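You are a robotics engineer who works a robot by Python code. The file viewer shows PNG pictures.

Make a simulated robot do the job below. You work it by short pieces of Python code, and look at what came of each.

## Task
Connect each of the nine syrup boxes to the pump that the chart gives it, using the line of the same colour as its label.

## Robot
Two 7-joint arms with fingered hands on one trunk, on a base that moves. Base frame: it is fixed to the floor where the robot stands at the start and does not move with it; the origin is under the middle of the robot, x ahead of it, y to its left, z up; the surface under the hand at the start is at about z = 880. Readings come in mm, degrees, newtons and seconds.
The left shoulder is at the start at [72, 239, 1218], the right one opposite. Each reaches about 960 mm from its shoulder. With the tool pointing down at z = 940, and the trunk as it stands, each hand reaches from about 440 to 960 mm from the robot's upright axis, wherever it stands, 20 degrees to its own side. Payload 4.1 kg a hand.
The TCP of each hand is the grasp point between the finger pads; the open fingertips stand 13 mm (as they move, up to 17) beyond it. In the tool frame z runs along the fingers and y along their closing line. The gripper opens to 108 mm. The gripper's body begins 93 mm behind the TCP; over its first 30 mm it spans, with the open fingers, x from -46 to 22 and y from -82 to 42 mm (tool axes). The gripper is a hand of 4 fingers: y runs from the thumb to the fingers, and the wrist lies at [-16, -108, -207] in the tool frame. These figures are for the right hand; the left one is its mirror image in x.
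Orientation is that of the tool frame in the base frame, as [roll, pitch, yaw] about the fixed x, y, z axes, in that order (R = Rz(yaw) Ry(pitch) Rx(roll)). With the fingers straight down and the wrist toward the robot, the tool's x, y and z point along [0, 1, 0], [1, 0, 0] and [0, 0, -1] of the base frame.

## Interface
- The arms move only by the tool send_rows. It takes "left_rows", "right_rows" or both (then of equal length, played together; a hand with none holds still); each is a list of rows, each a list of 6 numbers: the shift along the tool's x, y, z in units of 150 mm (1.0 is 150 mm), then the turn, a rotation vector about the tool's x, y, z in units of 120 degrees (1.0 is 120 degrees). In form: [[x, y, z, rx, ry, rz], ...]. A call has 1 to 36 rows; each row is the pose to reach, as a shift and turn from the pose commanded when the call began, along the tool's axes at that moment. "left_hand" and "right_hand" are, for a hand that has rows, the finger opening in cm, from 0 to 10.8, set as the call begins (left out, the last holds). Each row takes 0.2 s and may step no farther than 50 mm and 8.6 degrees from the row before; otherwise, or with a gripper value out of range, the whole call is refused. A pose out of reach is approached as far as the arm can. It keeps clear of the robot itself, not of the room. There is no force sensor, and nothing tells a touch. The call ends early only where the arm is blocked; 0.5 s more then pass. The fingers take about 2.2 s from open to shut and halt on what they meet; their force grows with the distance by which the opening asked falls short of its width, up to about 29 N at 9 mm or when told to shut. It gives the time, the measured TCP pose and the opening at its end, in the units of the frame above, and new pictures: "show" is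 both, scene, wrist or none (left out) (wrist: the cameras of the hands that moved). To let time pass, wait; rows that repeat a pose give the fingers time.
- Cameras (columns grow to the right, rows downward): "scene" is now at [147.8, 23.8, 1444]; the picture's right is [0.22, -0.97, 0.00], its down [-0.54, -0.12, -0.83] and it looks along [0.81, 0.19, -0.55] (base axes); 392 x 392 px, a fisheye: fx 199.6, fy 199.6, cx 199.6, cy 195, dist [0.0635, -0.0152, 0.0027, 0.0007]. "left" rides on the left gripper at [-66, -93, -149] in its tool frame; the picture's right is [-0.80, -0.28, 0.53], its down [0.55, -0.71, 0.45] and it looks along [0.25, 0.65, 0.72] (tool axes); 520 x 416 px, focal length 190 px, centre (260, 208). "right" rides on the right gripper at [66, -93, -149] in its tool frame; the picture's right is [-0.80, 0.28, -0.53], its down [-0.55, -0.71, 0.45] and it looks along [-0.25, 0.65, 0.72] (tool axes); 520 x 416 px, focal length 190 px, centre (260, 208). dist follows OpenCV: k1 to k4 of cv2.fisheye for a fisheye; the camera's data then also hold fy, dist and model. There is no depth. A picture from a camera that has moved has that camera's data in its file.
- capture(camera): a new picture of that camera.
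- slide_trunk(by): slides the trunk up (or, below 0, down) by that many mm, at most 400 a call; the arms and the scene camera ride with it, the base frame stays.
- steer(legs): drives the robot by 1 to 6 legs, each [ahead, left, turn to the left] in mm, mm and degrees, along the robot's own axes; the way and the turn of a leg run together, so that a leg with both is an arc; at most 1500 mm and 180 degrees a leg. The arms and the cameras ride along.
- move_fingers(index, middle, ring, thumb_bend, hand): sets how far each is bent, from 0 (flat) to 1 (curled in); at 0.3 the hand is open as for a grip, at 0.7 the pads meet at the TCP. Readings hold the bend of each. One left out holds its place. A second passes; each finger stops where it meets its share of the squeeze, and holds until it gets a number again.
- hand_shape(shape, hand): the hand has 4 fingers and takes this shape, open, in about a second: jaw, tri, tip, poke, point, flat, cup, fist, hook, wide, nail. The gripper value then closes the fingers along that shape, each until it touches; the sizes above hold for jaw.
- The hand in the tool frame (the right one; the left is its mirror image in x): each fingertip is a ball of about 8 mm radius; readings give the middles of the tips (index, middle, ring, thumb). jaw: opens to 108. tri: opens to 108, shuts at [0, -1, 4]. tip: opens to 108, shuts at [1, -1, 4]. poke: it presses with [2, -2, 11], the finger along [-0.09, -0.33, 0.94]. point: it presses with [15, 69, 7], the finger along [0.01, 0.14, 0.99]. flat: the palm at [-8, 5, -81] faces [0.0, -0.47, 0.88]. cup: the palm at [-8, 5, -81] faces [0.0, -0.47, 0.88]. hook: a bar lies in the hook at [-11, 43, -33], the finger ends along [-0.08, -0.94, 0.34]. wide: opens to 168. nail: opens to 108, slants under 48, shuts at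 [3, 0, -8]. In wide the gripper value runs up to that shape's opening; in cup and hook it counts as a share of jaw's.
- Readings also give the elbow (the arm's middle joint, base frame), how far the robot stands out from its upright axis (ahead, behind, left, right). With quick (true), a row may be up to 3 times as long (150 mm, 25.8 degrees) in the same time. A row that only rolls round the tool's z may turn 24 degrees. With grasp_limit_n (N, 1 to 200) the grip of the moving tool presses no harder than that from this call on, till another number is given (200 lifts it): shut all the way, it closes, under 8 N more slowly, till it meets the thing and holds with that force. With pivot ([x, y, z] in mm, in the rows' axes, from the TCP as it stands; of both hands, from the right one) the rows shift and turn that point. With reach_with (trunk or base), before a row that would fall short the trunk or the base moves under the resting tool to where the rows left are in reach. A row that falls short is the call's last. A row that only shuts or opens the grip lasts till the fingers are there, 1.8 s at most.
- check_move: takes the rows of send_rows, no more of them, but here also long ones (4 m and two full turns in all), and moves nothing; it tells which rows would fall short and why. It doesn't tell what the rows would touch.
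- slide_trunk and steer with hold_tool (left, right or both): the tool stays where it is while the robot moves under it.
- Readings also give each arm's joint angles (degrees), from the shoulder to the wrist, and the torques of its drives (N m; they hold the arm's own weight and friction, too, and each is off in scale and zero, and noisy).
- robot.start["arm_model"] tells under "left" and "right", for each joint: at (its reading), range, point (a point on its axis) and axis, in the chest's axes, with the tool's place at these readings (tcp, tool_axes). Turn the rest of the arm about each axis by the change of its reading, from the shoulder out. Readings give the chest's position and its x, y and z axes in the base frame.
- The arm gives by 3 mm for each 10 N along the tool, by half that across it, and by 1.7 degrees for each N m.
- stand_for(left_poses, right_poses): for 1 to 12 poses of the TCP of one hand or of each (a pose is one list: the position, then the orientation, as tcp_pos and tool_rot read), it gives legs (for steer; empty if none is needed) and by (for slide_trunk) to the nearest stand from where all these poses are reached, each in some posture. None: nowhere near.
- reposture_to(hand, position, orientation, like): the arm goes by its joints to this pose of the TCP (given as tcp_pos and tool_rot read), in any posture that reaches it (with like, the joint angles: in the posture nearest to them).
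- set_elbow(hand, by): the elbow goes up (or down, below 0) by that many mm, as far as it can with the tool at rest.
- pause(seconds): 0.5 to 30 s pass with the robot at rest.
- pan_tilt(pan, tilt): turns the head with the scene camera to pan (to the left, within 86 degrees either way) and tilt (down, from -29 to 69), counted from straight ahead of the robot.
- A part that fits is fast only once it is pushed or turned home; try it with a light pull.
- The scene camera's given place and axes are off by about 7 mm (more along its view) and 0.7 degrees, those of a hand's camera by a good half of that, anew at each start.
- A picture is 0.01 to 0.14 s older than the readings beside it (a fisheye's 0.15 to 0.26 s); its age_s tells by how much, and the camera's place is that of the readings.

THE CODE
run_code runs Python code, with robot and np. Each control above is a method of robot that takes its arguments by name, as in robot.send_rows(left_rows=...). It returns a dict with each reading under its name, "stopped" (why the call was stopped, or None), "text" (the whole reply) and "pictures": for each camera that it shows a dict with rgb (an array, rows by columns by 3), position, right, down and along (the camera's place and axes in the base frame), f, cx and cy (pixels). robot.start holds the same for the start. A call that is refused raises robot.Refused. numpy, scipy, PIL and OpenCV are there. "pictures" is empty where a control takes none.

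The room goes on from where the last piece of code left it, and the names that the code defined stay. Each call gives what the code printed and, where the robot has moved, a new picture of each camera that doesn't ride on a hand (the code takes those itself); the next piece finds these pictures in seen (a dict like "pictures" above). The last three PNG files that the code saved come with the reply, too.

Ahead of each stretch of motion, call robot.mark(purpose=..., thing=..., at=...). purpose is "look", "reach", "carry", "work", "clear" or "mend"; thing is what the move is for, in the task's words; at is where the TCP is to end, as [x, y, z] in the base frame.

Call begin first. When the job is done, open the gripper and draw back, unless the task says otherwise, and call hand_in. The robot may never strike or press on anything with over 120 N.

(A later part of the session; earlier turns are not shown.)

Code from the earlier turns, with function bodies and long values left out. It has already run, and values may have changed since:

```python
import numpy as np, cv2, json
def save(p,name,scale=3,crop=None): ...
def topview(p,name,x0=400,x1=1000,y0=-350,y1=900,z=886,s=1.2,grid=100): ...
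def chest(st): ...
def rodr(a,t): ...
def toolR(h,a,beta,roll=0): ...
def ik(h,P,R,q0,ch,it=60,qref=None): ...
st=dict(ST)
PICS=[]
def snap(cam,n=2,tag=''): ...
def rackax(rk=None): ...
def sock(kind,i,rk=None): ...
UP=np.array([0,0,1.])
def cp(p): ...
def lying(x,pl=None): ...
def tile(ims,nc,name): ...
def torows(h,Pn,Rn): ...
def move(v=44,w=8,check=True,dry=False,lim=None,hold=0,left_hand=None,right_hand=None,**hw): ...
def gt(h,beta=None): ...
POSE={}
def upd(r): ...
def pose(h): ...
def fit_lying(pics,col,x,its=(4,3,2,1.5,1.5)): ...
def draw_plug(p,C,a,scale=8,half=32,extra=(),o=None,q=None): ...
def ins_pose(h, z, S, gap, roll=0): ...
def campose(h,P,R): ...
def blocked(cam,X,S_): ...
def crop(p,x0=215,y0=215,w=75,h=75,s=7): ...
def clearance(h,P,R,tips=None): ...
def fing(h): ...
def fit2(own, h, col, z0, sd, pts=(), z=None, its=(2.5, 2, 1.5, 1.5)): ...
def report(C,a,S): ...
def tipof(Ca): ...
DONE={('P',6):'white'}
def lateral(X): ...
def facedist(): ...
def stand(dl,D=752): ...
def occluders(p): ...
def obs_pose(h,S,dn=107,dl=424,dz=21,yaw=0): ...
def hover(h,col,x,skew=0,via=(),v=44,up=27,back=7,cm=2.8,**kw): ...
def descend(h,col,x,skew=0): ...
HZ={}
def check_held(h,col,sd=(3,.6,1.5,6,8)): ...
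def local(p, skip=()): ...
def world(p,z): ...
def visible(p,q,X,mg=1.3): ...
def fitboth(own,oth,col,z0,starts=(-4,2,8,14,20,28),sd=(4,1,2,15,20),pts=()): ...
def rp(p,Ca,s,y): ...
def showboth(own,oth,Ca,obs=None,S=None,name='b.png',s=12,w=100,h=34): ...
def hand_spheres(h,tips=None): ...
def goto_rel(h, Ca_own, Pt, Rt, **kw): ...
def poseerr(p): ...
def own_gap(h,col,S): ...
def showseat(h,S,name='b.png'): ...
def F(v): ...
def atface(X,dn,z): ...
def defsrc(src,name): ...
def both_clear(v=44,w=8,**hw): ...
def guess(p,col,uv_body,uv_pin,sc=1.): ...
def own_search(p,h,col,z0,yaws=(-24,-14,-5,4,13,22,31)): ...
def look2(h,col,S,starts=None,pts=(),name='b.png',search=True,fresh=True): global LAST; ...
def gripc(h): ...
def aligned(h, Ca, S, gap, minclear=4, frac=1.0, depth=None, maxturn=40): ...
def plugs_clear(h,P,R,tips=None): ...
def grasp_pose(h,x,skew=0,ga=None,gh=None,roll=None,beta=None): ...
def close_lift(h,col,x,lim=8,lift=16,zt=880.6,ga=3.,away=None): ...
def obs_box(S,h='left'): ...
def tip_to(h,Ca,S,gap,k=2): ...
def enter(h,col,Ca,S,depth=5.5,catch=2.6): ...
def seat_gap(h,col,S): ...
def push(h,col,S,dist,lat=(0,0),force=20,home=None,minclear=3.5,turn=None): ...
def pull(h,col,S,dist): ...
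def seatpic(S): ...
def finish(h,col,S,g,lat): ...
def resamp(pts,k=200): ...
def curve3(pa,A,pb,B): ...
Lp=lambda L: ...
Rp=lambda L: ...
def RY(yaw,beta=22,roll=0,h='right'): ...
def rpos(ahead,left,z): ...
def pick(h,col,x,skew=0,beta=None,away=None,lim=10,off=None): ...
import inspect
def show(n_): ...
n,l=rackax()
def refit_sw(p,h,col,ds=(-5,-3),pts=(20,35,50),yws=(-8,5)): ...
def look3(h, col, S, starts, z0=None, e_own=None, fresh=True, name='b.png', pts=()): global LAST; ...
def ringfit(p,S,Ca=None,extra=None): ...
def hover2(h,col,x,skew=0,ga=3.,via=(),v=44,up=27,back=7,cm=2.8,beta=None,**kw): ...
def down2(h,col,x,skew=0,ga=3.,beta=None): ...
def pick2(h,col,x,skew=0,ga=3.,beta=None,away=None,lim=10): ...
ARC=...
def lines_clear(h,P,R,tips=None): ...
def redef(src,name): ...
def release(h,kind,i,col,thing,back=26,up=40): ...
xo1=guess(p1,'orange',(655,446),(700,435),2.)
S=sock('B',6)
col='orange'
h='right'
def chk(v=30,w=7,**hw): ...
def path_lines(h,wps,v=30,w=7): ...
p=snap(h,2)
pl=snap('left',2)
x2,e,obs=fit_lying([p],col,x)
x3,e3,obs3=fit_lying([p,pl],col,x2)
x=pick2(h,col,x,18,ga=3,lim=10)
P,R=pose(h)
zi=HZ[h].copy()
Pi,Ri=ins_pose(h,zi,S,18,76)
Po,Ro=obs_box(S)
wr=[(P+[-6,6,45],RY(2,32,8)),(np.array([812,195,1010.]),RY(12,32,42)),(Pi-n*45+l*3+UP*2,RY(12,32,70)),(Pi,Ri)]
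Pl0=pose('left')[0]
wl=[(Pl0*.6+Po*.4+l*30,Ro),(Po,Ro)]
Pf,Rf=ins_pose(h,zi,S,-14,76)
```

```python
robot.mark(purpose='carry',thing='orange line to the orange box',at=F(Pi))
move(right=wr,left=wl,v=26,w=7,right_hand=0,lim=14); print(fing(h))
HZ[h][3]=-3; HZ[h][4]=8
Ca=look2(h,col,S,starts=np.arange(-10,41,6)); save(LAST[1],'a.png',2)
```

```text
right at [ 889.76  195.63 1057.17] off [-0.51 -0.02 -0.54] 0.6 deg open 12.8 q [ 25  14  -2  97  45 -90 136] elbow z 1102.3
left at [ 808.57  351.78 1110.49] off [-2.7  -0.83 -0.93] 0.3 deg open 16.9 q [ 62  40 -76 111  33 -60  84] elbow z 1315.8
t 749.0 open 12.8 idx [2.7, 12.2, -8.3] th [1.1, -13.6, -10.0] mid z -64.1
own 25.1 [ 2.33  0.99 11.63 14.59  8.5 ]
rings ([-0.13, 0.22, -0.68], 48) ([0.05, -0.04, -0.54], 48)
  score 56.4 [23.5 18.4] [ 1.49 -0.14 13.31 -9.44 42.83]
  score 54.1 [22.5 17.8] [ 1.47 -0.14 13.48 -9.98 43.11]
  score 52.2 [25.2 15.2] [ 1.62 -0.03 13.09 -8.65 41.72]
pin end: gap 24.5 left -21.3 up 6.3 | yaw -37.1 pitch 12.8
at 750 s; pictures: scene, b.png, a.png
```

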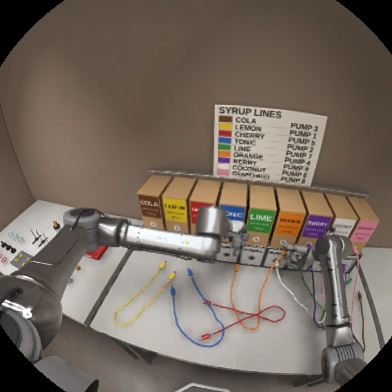

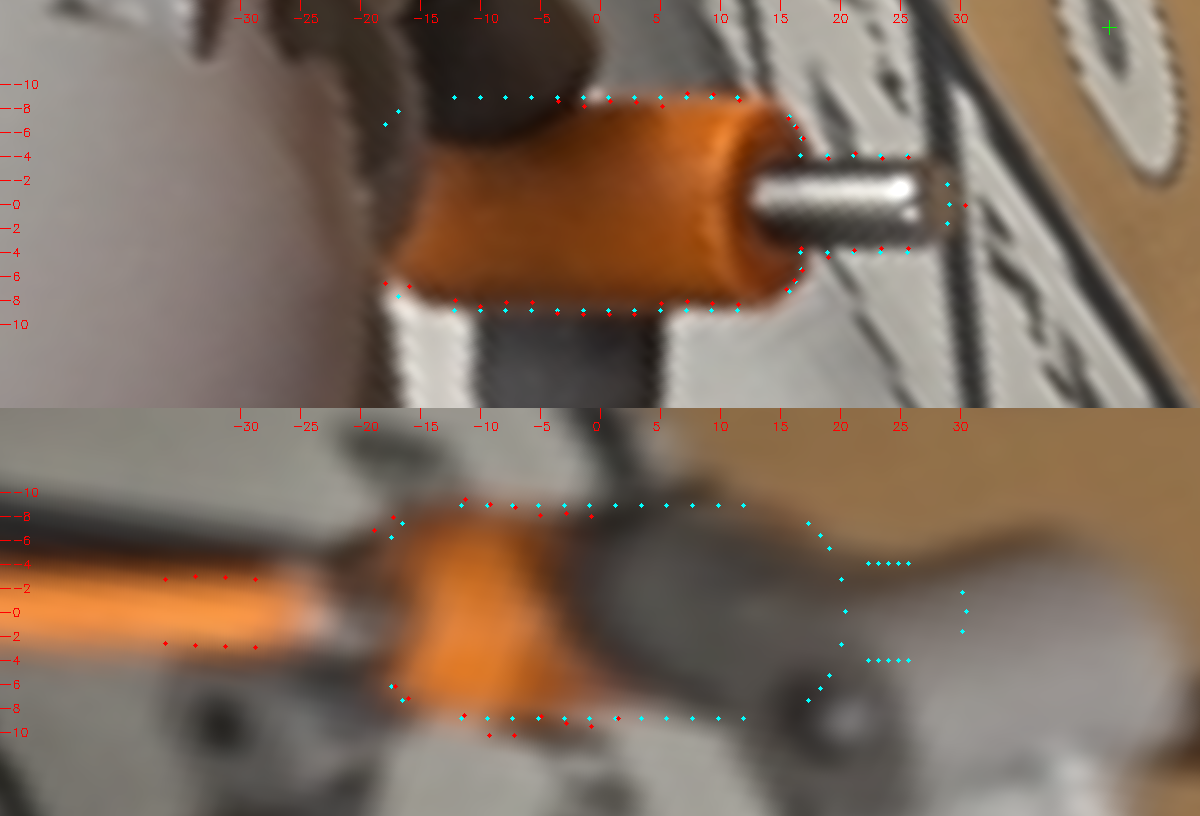

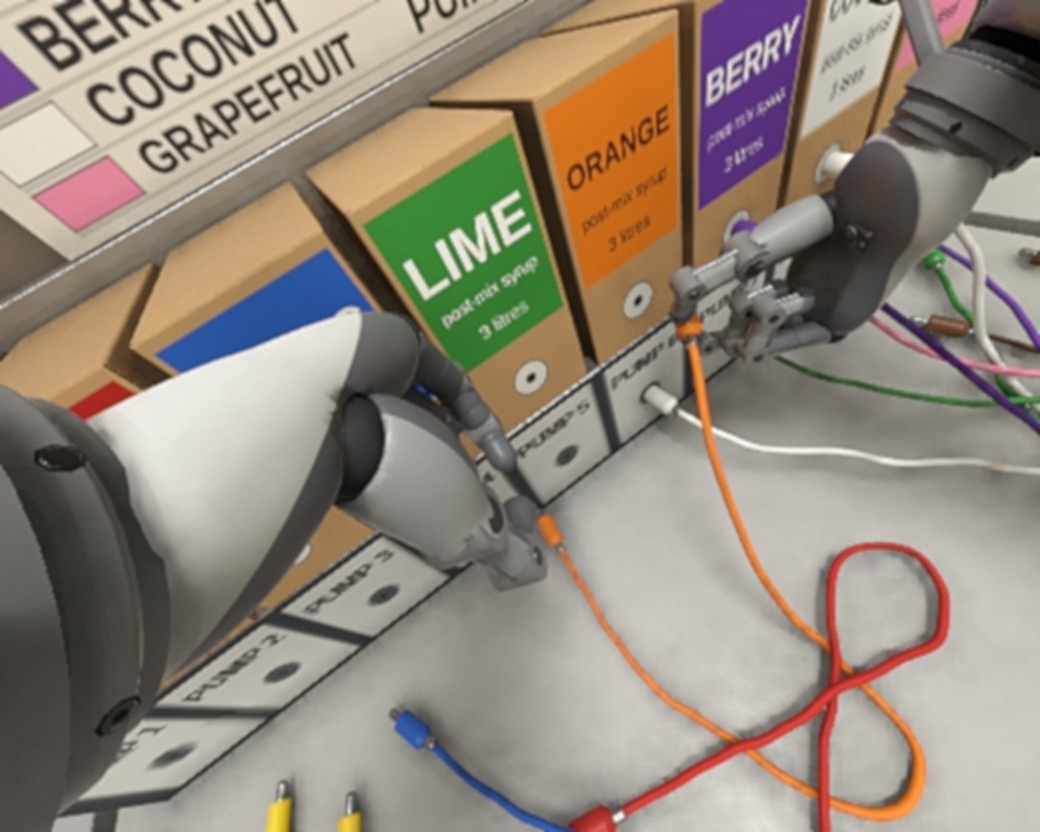

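```python
pa=[p for p in PICS if p['cam']=='left' and abs(p['st']['left_tcp_pos'][1]-535)<8 and p['st']['time_s']>738][-1]
save(pa,'a.png',2)
pb=[p for p in PICS if p['cam']=='right' and abs(p['st']['right_tcp_pos'][0]-825)<4 and abs(p['st']['right_tcp_pos'][2]-1150)<4][-1]
pc=[p for p in PICS if p['cam']=='left' and abs(p['st']['left_tcp_pos'][1]-270)<5 and abs(p['st']['left_tcp_pos'][2]-1030)<5][-1]
out=curve3(pb,np.array([(380,560),(410,572),(445,579),(480,580)])/2.,pc,np.array([(712,196),(750,215),(790,242),(850,290),(900,328),(960,378),(1035,435)])/2.)
B7=sock('B',7)
for o in out:
    for X_ in o: d=np.array(X_)-B7; print(round(-d@n),round(d@l),round(d[2]))
```

```text
[190. 280.] [[911, 76, 1057]]
[205. 286.] [[888, 75, 1053]]
[222. 290.] [[865, 69, 1042]]
[240. 290.] [[843, 61, 1026]]
45 0 -2
68 2 -6
91 -1 -17
114 -6 -33
at 750 s; pictures: a.png
```

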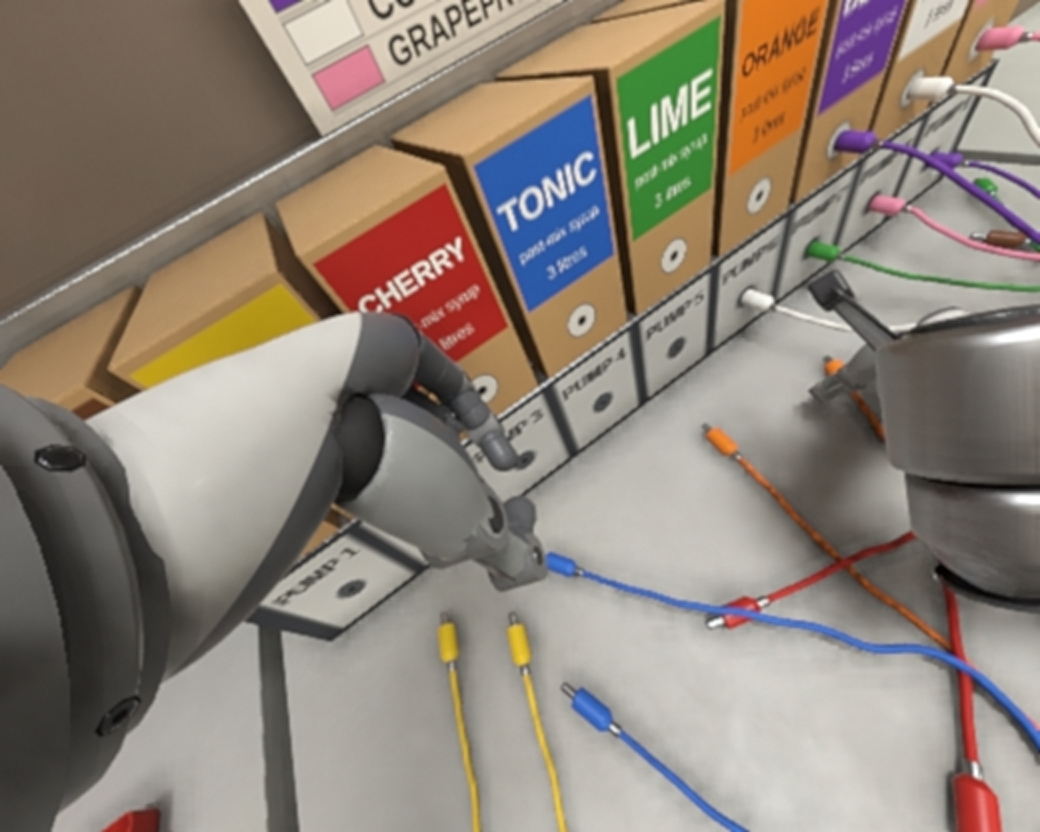

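```python
ARC['B']=[(45,-1),(57,-3),(68,-6),(80,-11),(91,-17),(103,-25),(114,-33),(128,-48),(140,-64),(152,-84),(165,-108),(178,-132)]
G0=np.array([3.,-.3,9.,-8,0])
for rl in (76,90,100,108,116):
    for be in (32,24):
        Rq=toolR(h,n,be,rl); 
        res_=[]
        for d_ in (45,33,19):
            Pq=S-n*d_-Rq@gripc(h); res_.append((lines_clear(h,Pq,Rq).get('B7'),plugs_clear(h,Pq,Rq).get('B7'),float(clearance(h,Pq,Rq)[0])))
        print(rl,be,res_,np.round(ik(h,Pq,Rq,st['right_joint angles'],chest(st))[0]))
```

```text
76 32 [(14.0, 39.5, 36.1), (11.9, 30.1, 24.1), (10.4, 20.5, 10.1)] [ 27.  11.   0.  92.  39. -85. 132.]
76 24 [(6.4, 27.5, 28.3), (4.3, 18.2, 16.3), (2.9, 9.1, 2.3)] [ 30.  21.  -9.  88.  54. -82. 132.]
90 32 [(11.7, None, 36.1), (9.7, 30.7, 24.1), (6.0, 19.4, 10.1)] [ 25.  15.   1.  89.  56. -77. 132.]
90 24 [(3.4, 27.4, 28.3), (0.2, 16.9, 16.3), (-3.5, 5.8, 2.3)] [ 29.  25.  -9.  84.  71. -73. 128.]
100 32 [(5.2, 39.0, 36.1), (1.1, 28.3, 24.1), (-1.9, 16.6, 10.1)] [ 25.  18.  -0.  85.  69. -72. 131.]
100 24 [(-6.4, 25.1, 28.3), (-9.5, 14.2, 16.3), (-11.5, 2.4, 2.3)] [ 28.  26.  -8.  79.  83. -69. 123.]
108 32 [(0.2, 39.9, 36.1), (-2.2, 28.4, 24.1), (-8.0, 15.0, 10.1)] [ 24.  20.  -1.  82.  80. -67. 128.]
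108 24 [(-10.1, 25.5, 28.3), (-12.4, 13.8, 16.3), (-17.7, 0.2, 2.3)] [ 29.  25.  -6.  74.  91. -69. 117.]
116 32 [(-7.1, 38.5, 36.1), (-13.1, 26.6, 24.1), (-18.7, 12.8, 10.1)] [ 24.  21.  -1.  77.  90. -66. 123.]
116 24 [(-19.2, 24.5, 28.3), (-25.1, 12.5, 16.3), (-31.1, -1.4, 2.3)] [ 29.  23.  -2.  68.  97. -71. 112.]
at 750 s; pictures: none, as the robot has not moved
```

```python
Rq=toolR(h,n,30,108); Rq=rodr(Rq@gt(h)[1],np.radians(0))@Rq
Pq=S-n*46+l*7-UP*3-Rq@gripc(h)
print(chk(10,6,right=[(Pq,Rq)]))
move(right=[(Pq,Rq)],v=10,w=6,right_hand=0,lim=11); print(fing(h))
pr=snap('right',1); out=refit_sw(pr,h,col,ds=(6,),pts=(5,20,35),yws=(-12,3))
for o in out[:3]: print('%.1f'%o[0],o[1],'%.2f'%o[2])
HZ[h]=out[0][1].copy(); Ca=look2(h,col,S,search=False,starts=np.arange(0,45,6)); save(LAST[1],'a.png',2)
```

```text
7 rows: every row is in reach
right at [ 895.11  203.26 1059.29] off [-0.15  0.39  0.12] 0.3 deg open 13.2 q [ 22  12   8  86  73 -78 125] elbow z 1089.1
t 752.7 open 13.2 idx [2.4, 12.0, -6.8] th [0.1, -14.9, -8.9] mid z -62.6
26.2 [  3.62  -0.99  10.76 -10.21  16.73] 0.42
25.9 [  3.53  -0.88  10.5  -11.1   17.93] 0.36
22.7 [ 5.01 -0.64 10.29 -6.89 11.03] 0.34
rings ([0.08, -0.22, -0.78], 48) ([-0.03, -0.01, -0.58], 44)
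  score 74.9 [24.  26.5] [  2.96  -2.94  12.11 -15.11  18.63]
  score 74.8 [24.  26.5] [  2.96  -2.94  12.11 -15.11  18.64]
  score 74.8 [24.  26.5] [  2.96  -2.95  12.11 -15.11  18.64]
pin end: gap 12.8 left -6.5 up 2.4 | yaw -20.0 pitch 8.7
at 760 s; pictures: scene, b.png, a.png
```

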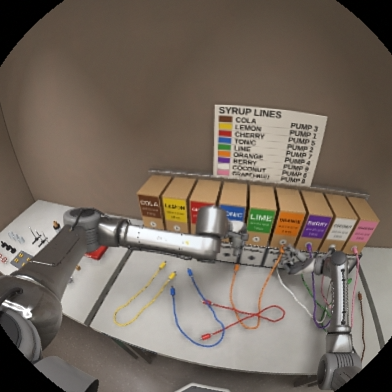

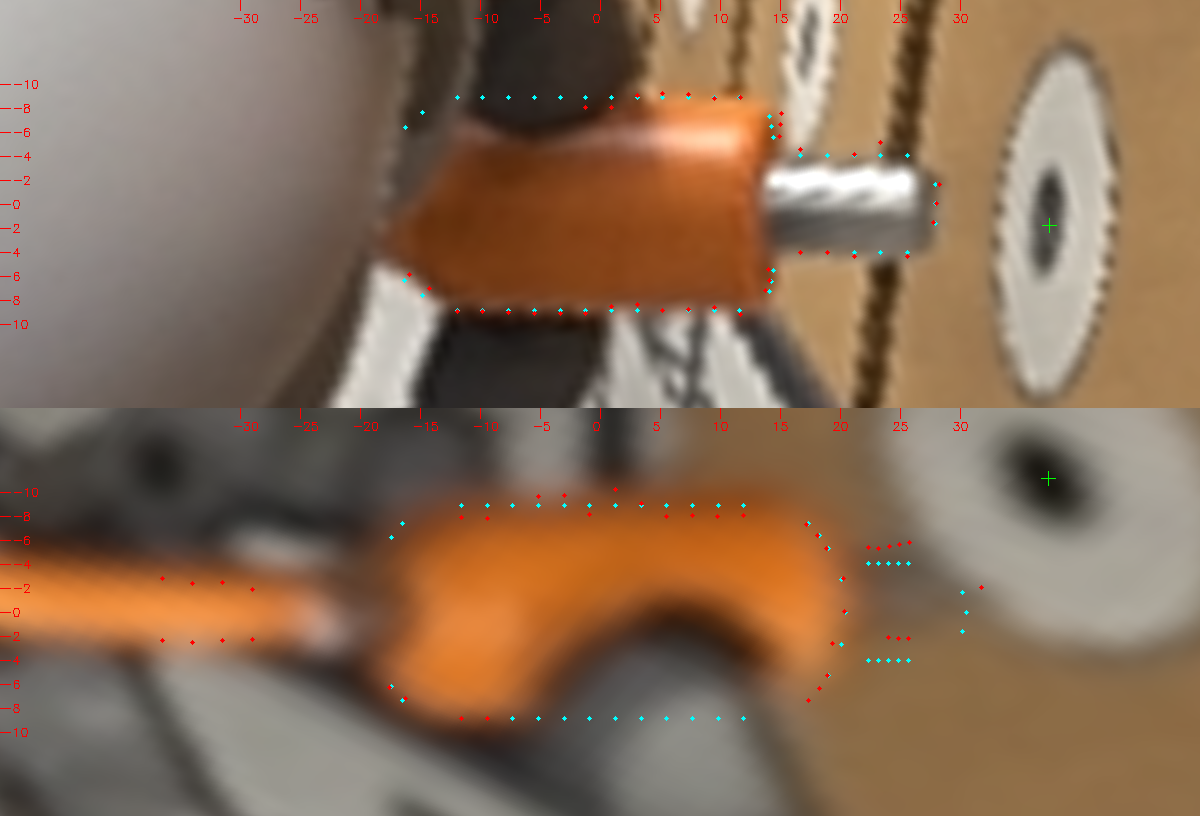

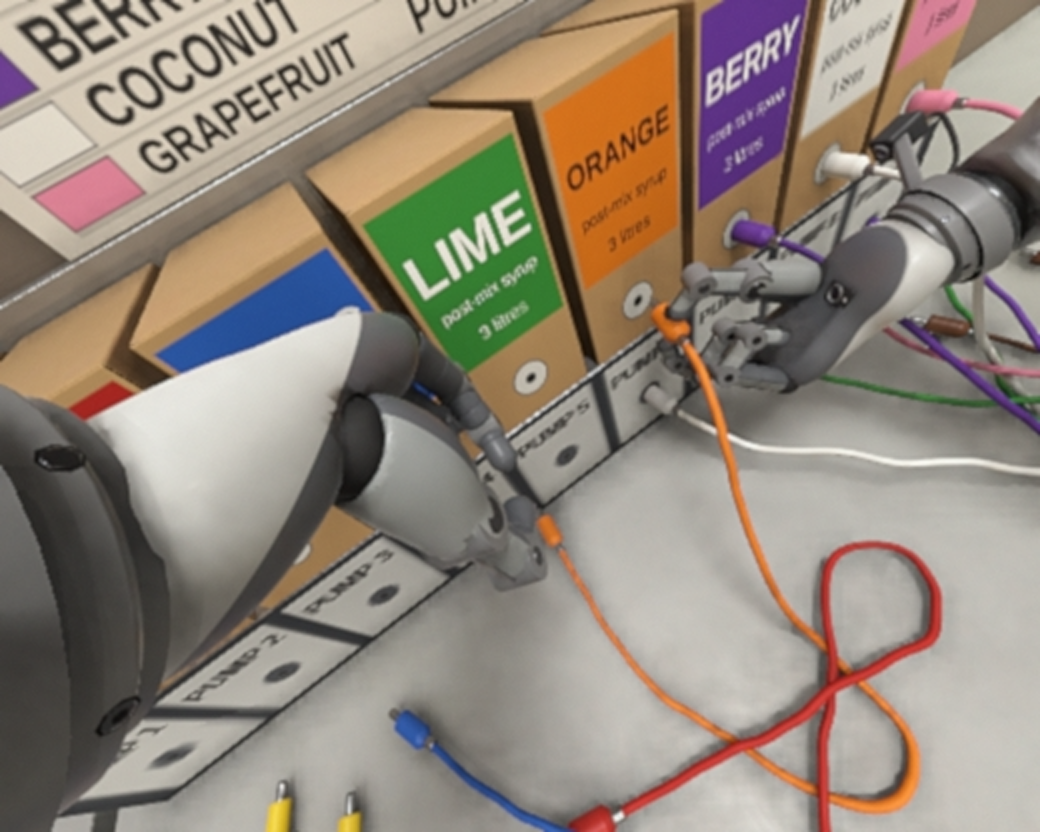

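```python
POSE[h]=poseerr(LAST[0]); P,R=pose(h)
def turned(h,Ca,S,gap,about_u,about_y):
    # turn about the pin's end: about_u round the hand's up axis, about_y round its closing axis (deg, + = toward square for + pitch)
    n,l=rackax(); P,R=pose(h); T=tipof(Ca); sg=1 if h=='right' else -1
    u=R@gt(h)[1]; u=u-n*(u@n); u/=np.linalg.norm(u); yx=R[:,1]-n*(R[:,1]@n); yx/=np.linalg.norm(yx)
    D=rodr(yx,-sg*np.radians(about_y))@rodr(u,sg*np.radians(about_u)); a=D@Ca[1]
    return S-n*gap+D@(P-T),D@R,a
for au in (0,-6,-12,6,12):
    for ay in (0,4,8):
        Pt,Rt,a=turned(h,Ca,S,0,au,ay); G=Pt+Rt@gripc(h); Pe=Pt+(S-n*(33.3-5.5)-G)
        print(au,ay,'pin yaw %.1f pitch %.1f'%(np.degrees(np.arctan2(a@l,a@n)),np.degrees(np.arcsin(a[2]))),clearance(h,Pe,Rt)[0],plugs_clear(h,Pe,Rt),lines_clear(h,Pe,Rt))
```

```text
0 0 pin yaw -20.0 pitch 8.7 18.4 {'B7': 19.5} {'B8': 35.5, 'B7': -7.0}
0 4 pin yaw -16.3 pitch 9.9 16.4 {'B8': 37.4, 'B7': 12.1} {'B8': 25.0, 'B7': -12.6}
0 8 pin yaw -12.6 pitch 11.1 5.3 {'B8': 35.0, 'B7': 4.8} {'B8': 15.9, 'B7': -16.5}
-6 0 pin yaw -18.0 pitch 3.4 17.2 {'B8': 38.6, 'B7': 16.4} {'B8': 37.1, 'B7': -6.2}
-6 4 pin yaw -14.2 pitch 4.5 6.1 {'B8': 38.3, 'B7': 9.3} {'B8': 27.9, 'B7': -11.3}
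-6 8 pin yaw -10.4 pitch 5.8 -5.0 {'B8': 31.9, 'B7': 2.4} {'B8': 19.9, 'B7': -14.8}
-12 0 pin yaw -16.1 pitch -2.1 6.8 {'B8': 38.3, 'B7': 13.7} {'B8': 38.3, 'B7': -6.7}
-12 4 pin yaw -12.3 pitch -0.9 -4.3 {'B8': 38.9, 'B7': 7.1} {'B8': 31.0, 'B7': -11.2}
-12 8 pin yaw -8.5 pitch 0.3 -15.0 {'B8': 30.3, 'B7': 0.9} {'B8': 23.9, 'B7': -15.4}
6 0 pin yaw -22.3 pitch 14.1 16.4 {'B7': 22.9} {'B8': 33.5, 'B7': -10.4}
6 4 pin yaw -18.6 pitch 15.2 15.6 {'B8': 37.7, 'B7': 15.4} {'B8': 22.2, 'B7': -15.5}
6 8 pin yaw -14.9 pitch 16.4 14.9 {'B8': 35.1, 'B7': 7.9} {'B8': 11.5, 'B7': -21.8}
12 0 pin yaw -24.9 pitch 19.3 13.0 {'B7': 26.5} {'B8': 31.1, 'B7': -13.0}
12 4 pin yaw -21.2 pitch 20.4 12.3 {'B8': 39.2, 'B7': 19.0} {'B8': 19.0, 'B7': -20.2}
12 8 pin yaw -17.6 pitch 21.6 11.5 {'B8': 34.2, 'B7': 11.5} {'B8': 7.2, 'B7': -25.3}
at 760 s; pictures: none, as the robot has not moved
```

```python
Pt,Rt,a=turned(h,Ca,S,4.,-5,3)
move(right=[(Pt,Rt)],v=6,w=4)
Ca=look2(h,col,S,search=False,starts=HZ[h][4]+np.array([-9,-5,0,4])); print(fing(h))
```

```text
right at [ 903.04  205.99 1059.33] off [-0.42 -1.94  1.26] 0.1 deg open 13.5 q [ 26  14   8  81  75 -82 126] elbow z 1103.2
rings ([-0.14, -0.12, -0.48], 44) ([-0.03, -0.21, -0.68], 41)
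  score 80.2 [25.4 28.3] [  4.33  -1.69   9.3  -14.29  14.64]
  score 80.1 [25.3 28.3] [  4.33  -1.69   9.3  -14.29  14.64]
  score 80.1 [25.3 28.3] [  4.33  -1.69   9.3  -14.29  14.64]
pin end: gap 3.3 left 2.9 up 0.0 | yaw -11.5 pitch 5.8
t 766.1 open 13.5 idx [1.1, 13.7, -7.3] th [1.1, -16.1, -9.0] mid z -62.6
at 768 s; pictures: scene, b.png
```

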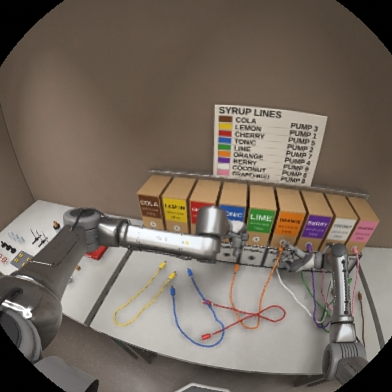

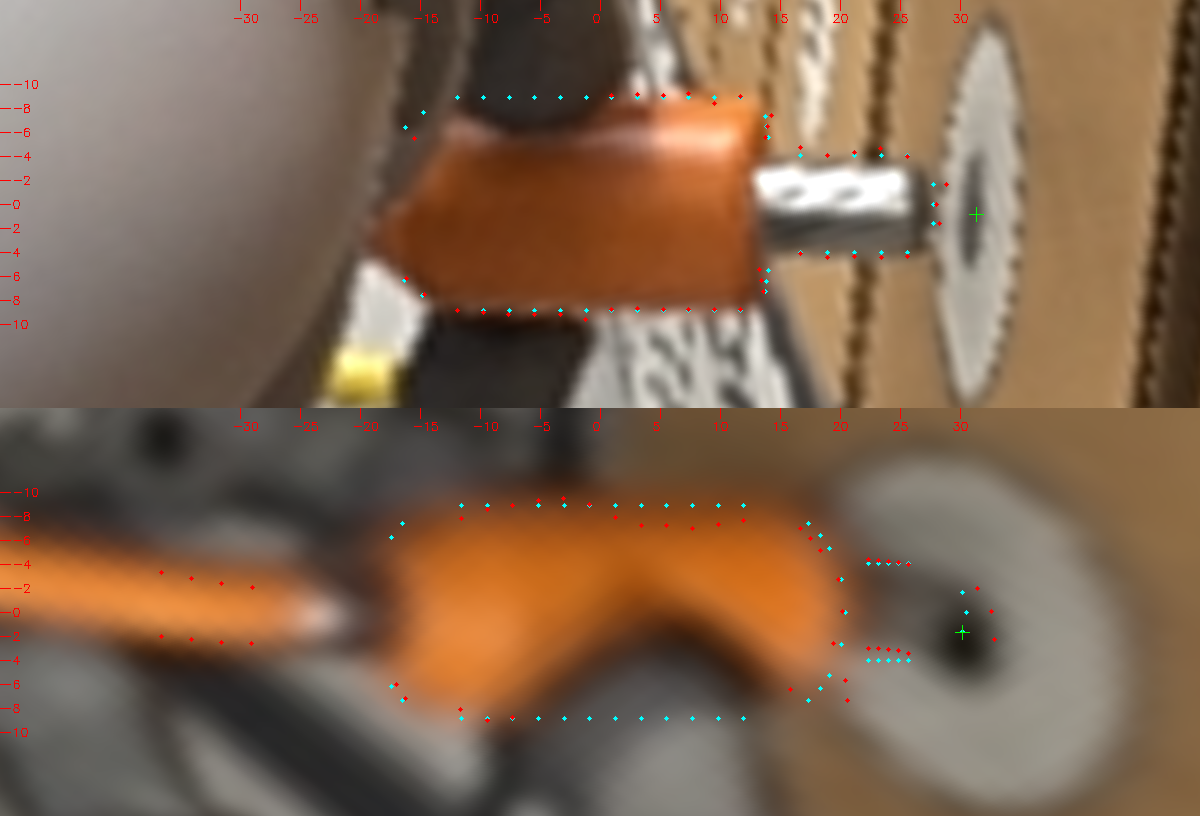

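```python
src=inspect.getsource(push).replace("if clearance(h,G+Y@(P-G)+n*home,Y@R)[0]>=minclear: break","if clearance(h,G+Y@(P-G)+n*home,Y@R)[0]>=minclear and min(plugs_clear(h,G+Y@(P-G)+n*home,Y@R).values(),default=99)>=7: break")
redef(src,'push')
robot.mark(purpose='work',thing='orange plug into the orange box',at=F(S-n*14))
g,Ca,lat=enter(h,col,Ca,S)
if g<12.3:
    g,short=finish(h,col,S,g,lat)
```

```text
hand off [-0.94  3.49 -1.13] t 769.8 open 12.0 idx [1.1, 13.7, -7.3] th [1.9, -13.9, -9.0] mid z -63.1
rings ([-0.13, 0.26, -0.41], 42) ([-0.13, -0.08, -0.67], 38)
  score 70.2 [22.9 25.1] [  3.72  -2.17  11.68 -11.27   9.55]
  score 70.2 [22.9 25.1] [  3.72  -2.17  11.68 -11.27   9.55]
  score 70.2 [22.9 25.1] [  3.72  -2.17  11.68 -11.27   9.55]
pin end: gap -4.2 left -3.3 up 1.2 | yaw -6.0 pitch 4.5
body to face 10.0 (free 8.9); grip left 0.3 up -1.4
rings ([0.27, 0.7, -0.43], 33) ([-0.17, -0.12, -0.74], 32)
  score 66.1 [22. 25.] [ 0.94  1.01  9.08 -4.38  1.06]
pin end: gap -13.5 left -0.7 up 1.1 | yaw 1.1 pitch 3.4
pushed (back 1.5, turn 3.7): body to face 0.9 arm short 2.6 clear 9.4 t 771.3 open 10.9 idx [2.7, 13.0, -8.5] th [2.4, -12.9, -9.8] mid z -63.1
rings ([0.67, 1.4, -0.51], 38) ([-0.18, -0.02, -0.67], 32)
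  score 72.3 [21.9 25.5] [ 1.68  0.14 10.01 -4.18  1.33]
pin end: gap -12.7 left -0.9 up 1.5 | yaw 1.1 pitch 3.4
pulled: body to face 1.6 hand moved -2.2
at 773 s; pictures: scene, b.png, s.png, a.png
```

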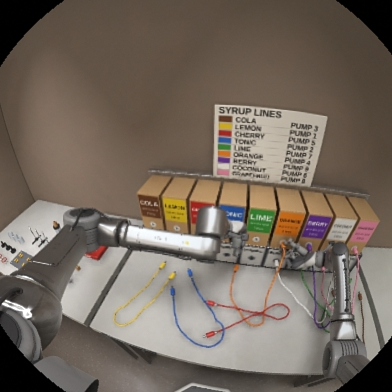

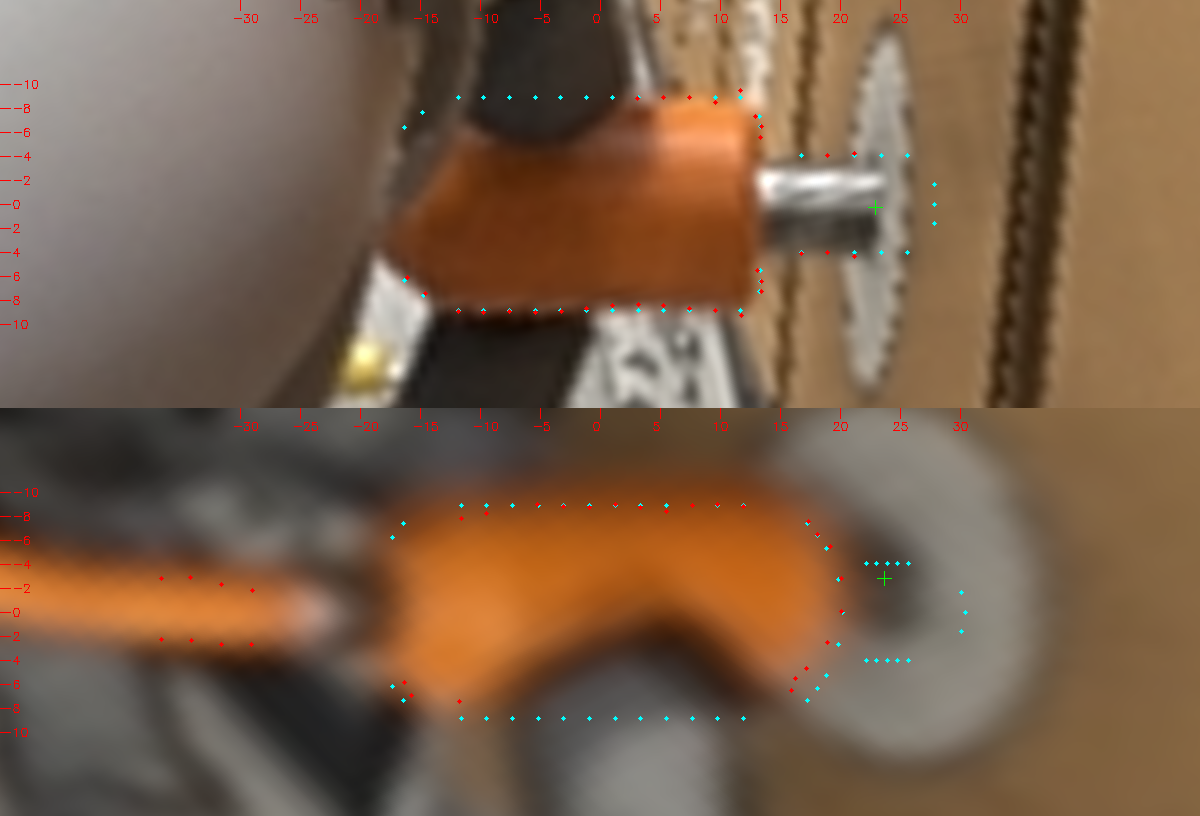

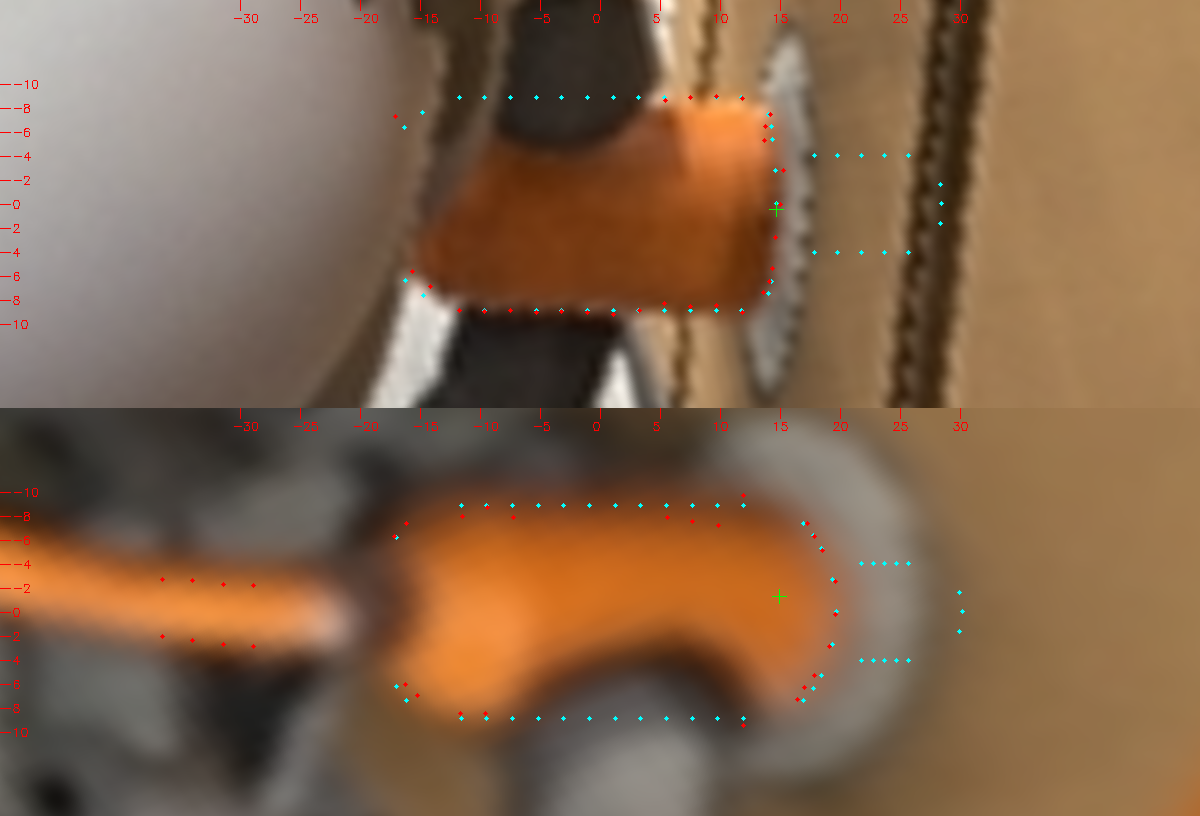

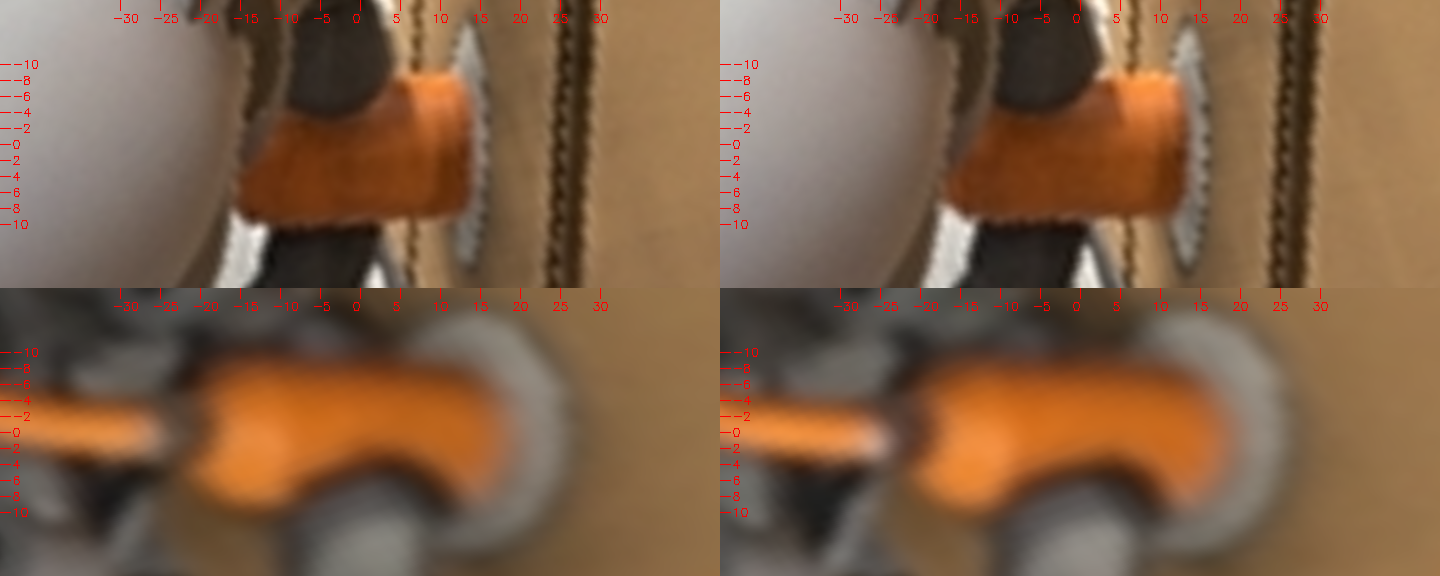

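```python
i0=seatpic(S)
g,short=push(h,col,S,8.5,(0,0),force=22,home=3.5,turn=0)
i1=seatpic(S); tile([i0,i1],2,'a.png')
```

```text
rings ([-0.85, 0.28, -0.39], 33) ([-0.16, -0.19, -0.78], 30)
  score 61.8 [18.3 22. ] [ 0.43  1.06  9.27 -3.65  0.51]
pin end: gap -13.4 left 0.6 up 1.8 | yaw 1.7 pitch 2.9
pushed (back 0.5, turn 0.0): body to face 0.9 arm short 4.8 clear 8.3 t 773.7 open 11.0 idx [1.9, 11.5, -8.3] th [1.8, -12.7, -9.6] mid z -63.9
at 774 s; pictures: scene, s.png, a.png
```

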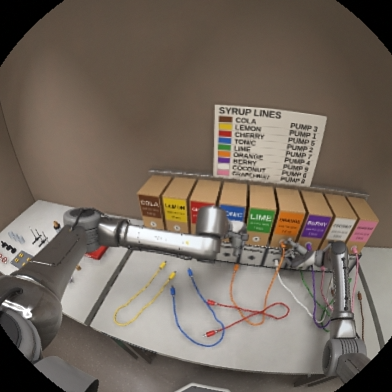

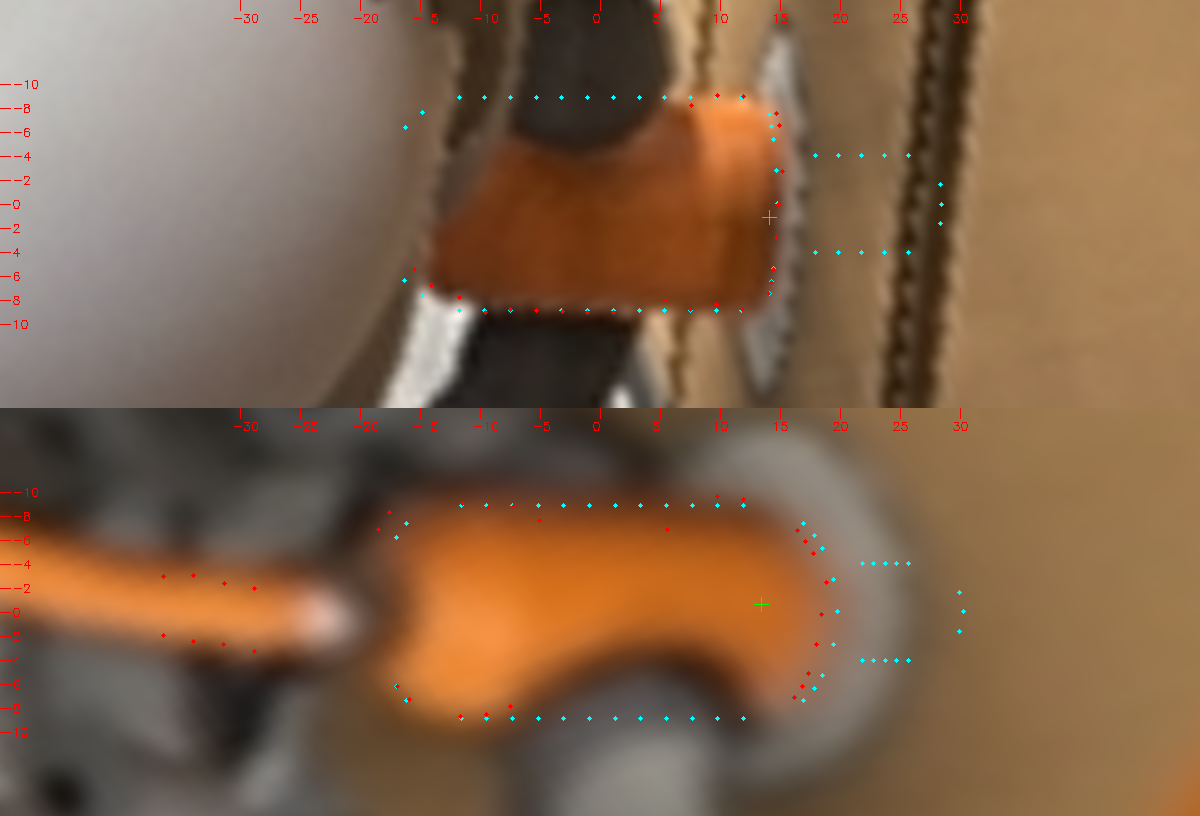

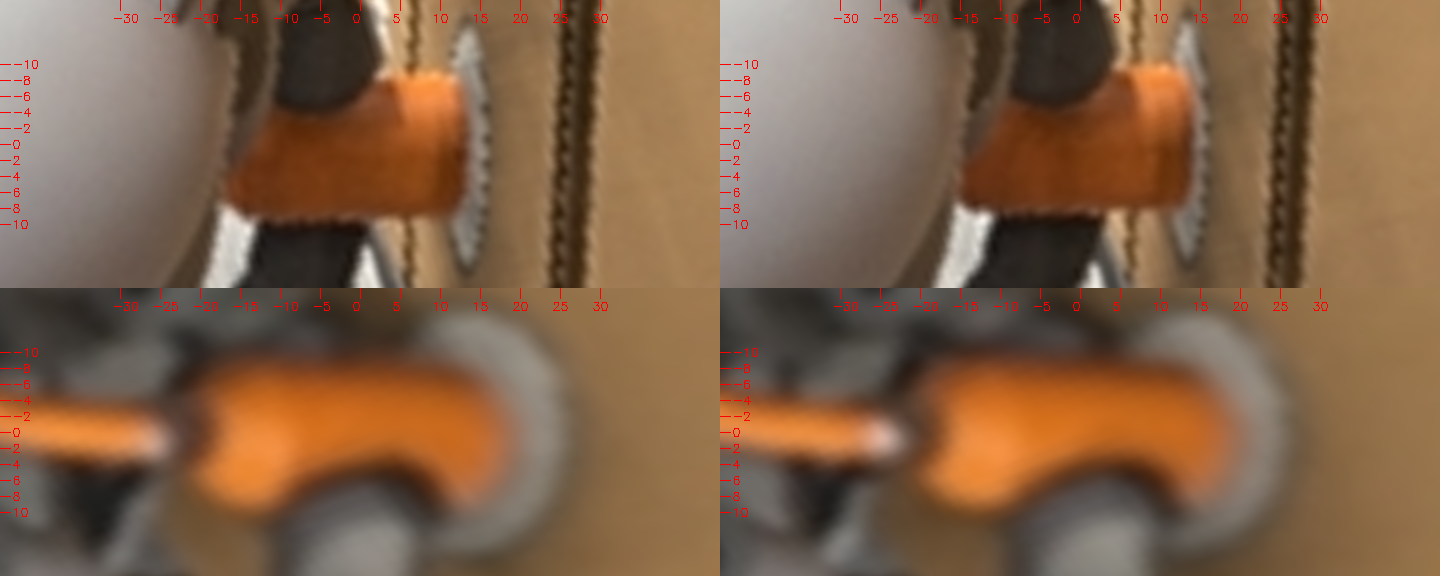

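```python
DONE[('B',6)]='orange'
P,R=pose(h); u=R@gt(h)[1]; u=u-n*(u@n); u/=np.linalg.norm(u)
robot.mark(purpose='clear',thing='orange plug',at=F(P-n*40+u*30+UP*30))
upd(robot.send_rows(right_rows=torows(h,[P-n*(short+.5)]*5,[R]*5),right_hand=2.7)); print(fing(h))
P,R=pose(h); G=P+R@gripc(h)
def rolled(dG,dr): D=rodr(n,np.radians(dr)); return (G+dG+D@(P-G),D@R)
wr=[rolled(-n*5-l*13+UP*0,-10),rolled(-n*22-l*30+UP*14,-32),(np.array([840,175,1130.]),RY(18,32,45)),(np.array([815,215,1140.]),RY(24,32,22))]
cl=both_clear(right=wr,left=[(pose('left')[0]+l*170-n*20,Ro)],v=24,w=7); print(path_lines(h,wr))
for P_,R_ in wr: print(lines_clear(h,P_,R_))
```

```text
t 775.1 open 26.8 idx [2.2, 21.7, -7.0] th [0.2, -21.4, -8.5] mid z -51.6
arms, rack, table, plugs: [[179, 195, 208, 219, 229, 235, 239, 244, 250, 254, 254, 240, 224, 222], [11, 15, 20, 25, 32, 42, 55, 67, 69, 70, 72, 73, 75, 75], [117, 126, 133, 139, 147, 160, 176, 185, 189, 195, 198, 199, 195, 187], [4, 5, 9, 14, 19, 23, 31, 45, 61, 74, 82, 88, 95, 97]]
{'B7': -11.9, 'B6': 5.9}
{'B7': -13.7, 'B6': 11.6}
{'B7': -1.5, 'B6': 24.4}
{}
{}
at 775 s; pictures: scene
```

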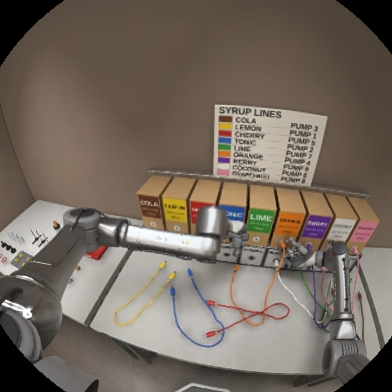

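```python
S=sock('P',4); dl=lateral(S)[0]+235; print(dl)
wr=wr[:2]+[(np.array([862,135,1125.]),RY(20,32,45)),(np.array([845,85,1135.]),RY(26,32,22))]
Po,Ro=obs_pose('left',S); Pw=Po-l*dl-n*15+UP*110; wl=[(Pw,Ro)]
cl=both_clear(right=wr,left=wl,v=24,w=7); print(path_lines(h,wr))
move(right=wr,left=wl,v=24,w=7)
robot.mark(purpose='reach',thing='orange line, plug for pump 4',at=F(grasp_pose(h,xo1,14)[0]))
r=stand(dl)
pr=snap('right',1); pl=snap('left',1); ps=snap('scene',2); save(pr,'a.png',2); save(pl,'b.png',2)
topview(cp(ps),'c.png',x0=400,x1=1000,y0=-300,y1=850,z=886,s=1.5,grid=100)
```

```text
275.0115963191059
arms, rack, table, plugs: [[180, 197, 213, 227, 241, 256, 272, 289, 307, 328, 352, 356, 356, 356], [11, 15, 20, 25, 31, 39, 48, 56, 64, 65, 66, 67, 68, 68], [117, 126, 133, 139, 147, 159, 174, 190, 204, 201, 198, 195, 192, 191], [4, 5, 9, 14, 20, 19, 26, 34, 42, 53, 61, 72, 83, 86]]
{'B7': -11.9, 'B6': 5.9}
right at [ 846.41   86.21 1135.54] off [1.41 1.21 0.54] 0.2 deg open 26.9 q [  26   40  -25  120   25 -102  129] elbow z 1171.7
left at [ 770.28  549.59 1070.18] off [ 0.95  2.68 -0.2 ] 0.5 deg open 16.9 q [ 51  65 -76 115  36 -39  74] elbow z 1346.8
base [135.6, 556.3, 7.4] face 749 t 780.8
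at 781 s; pictures: scene, a.png, b.png, c.png
```

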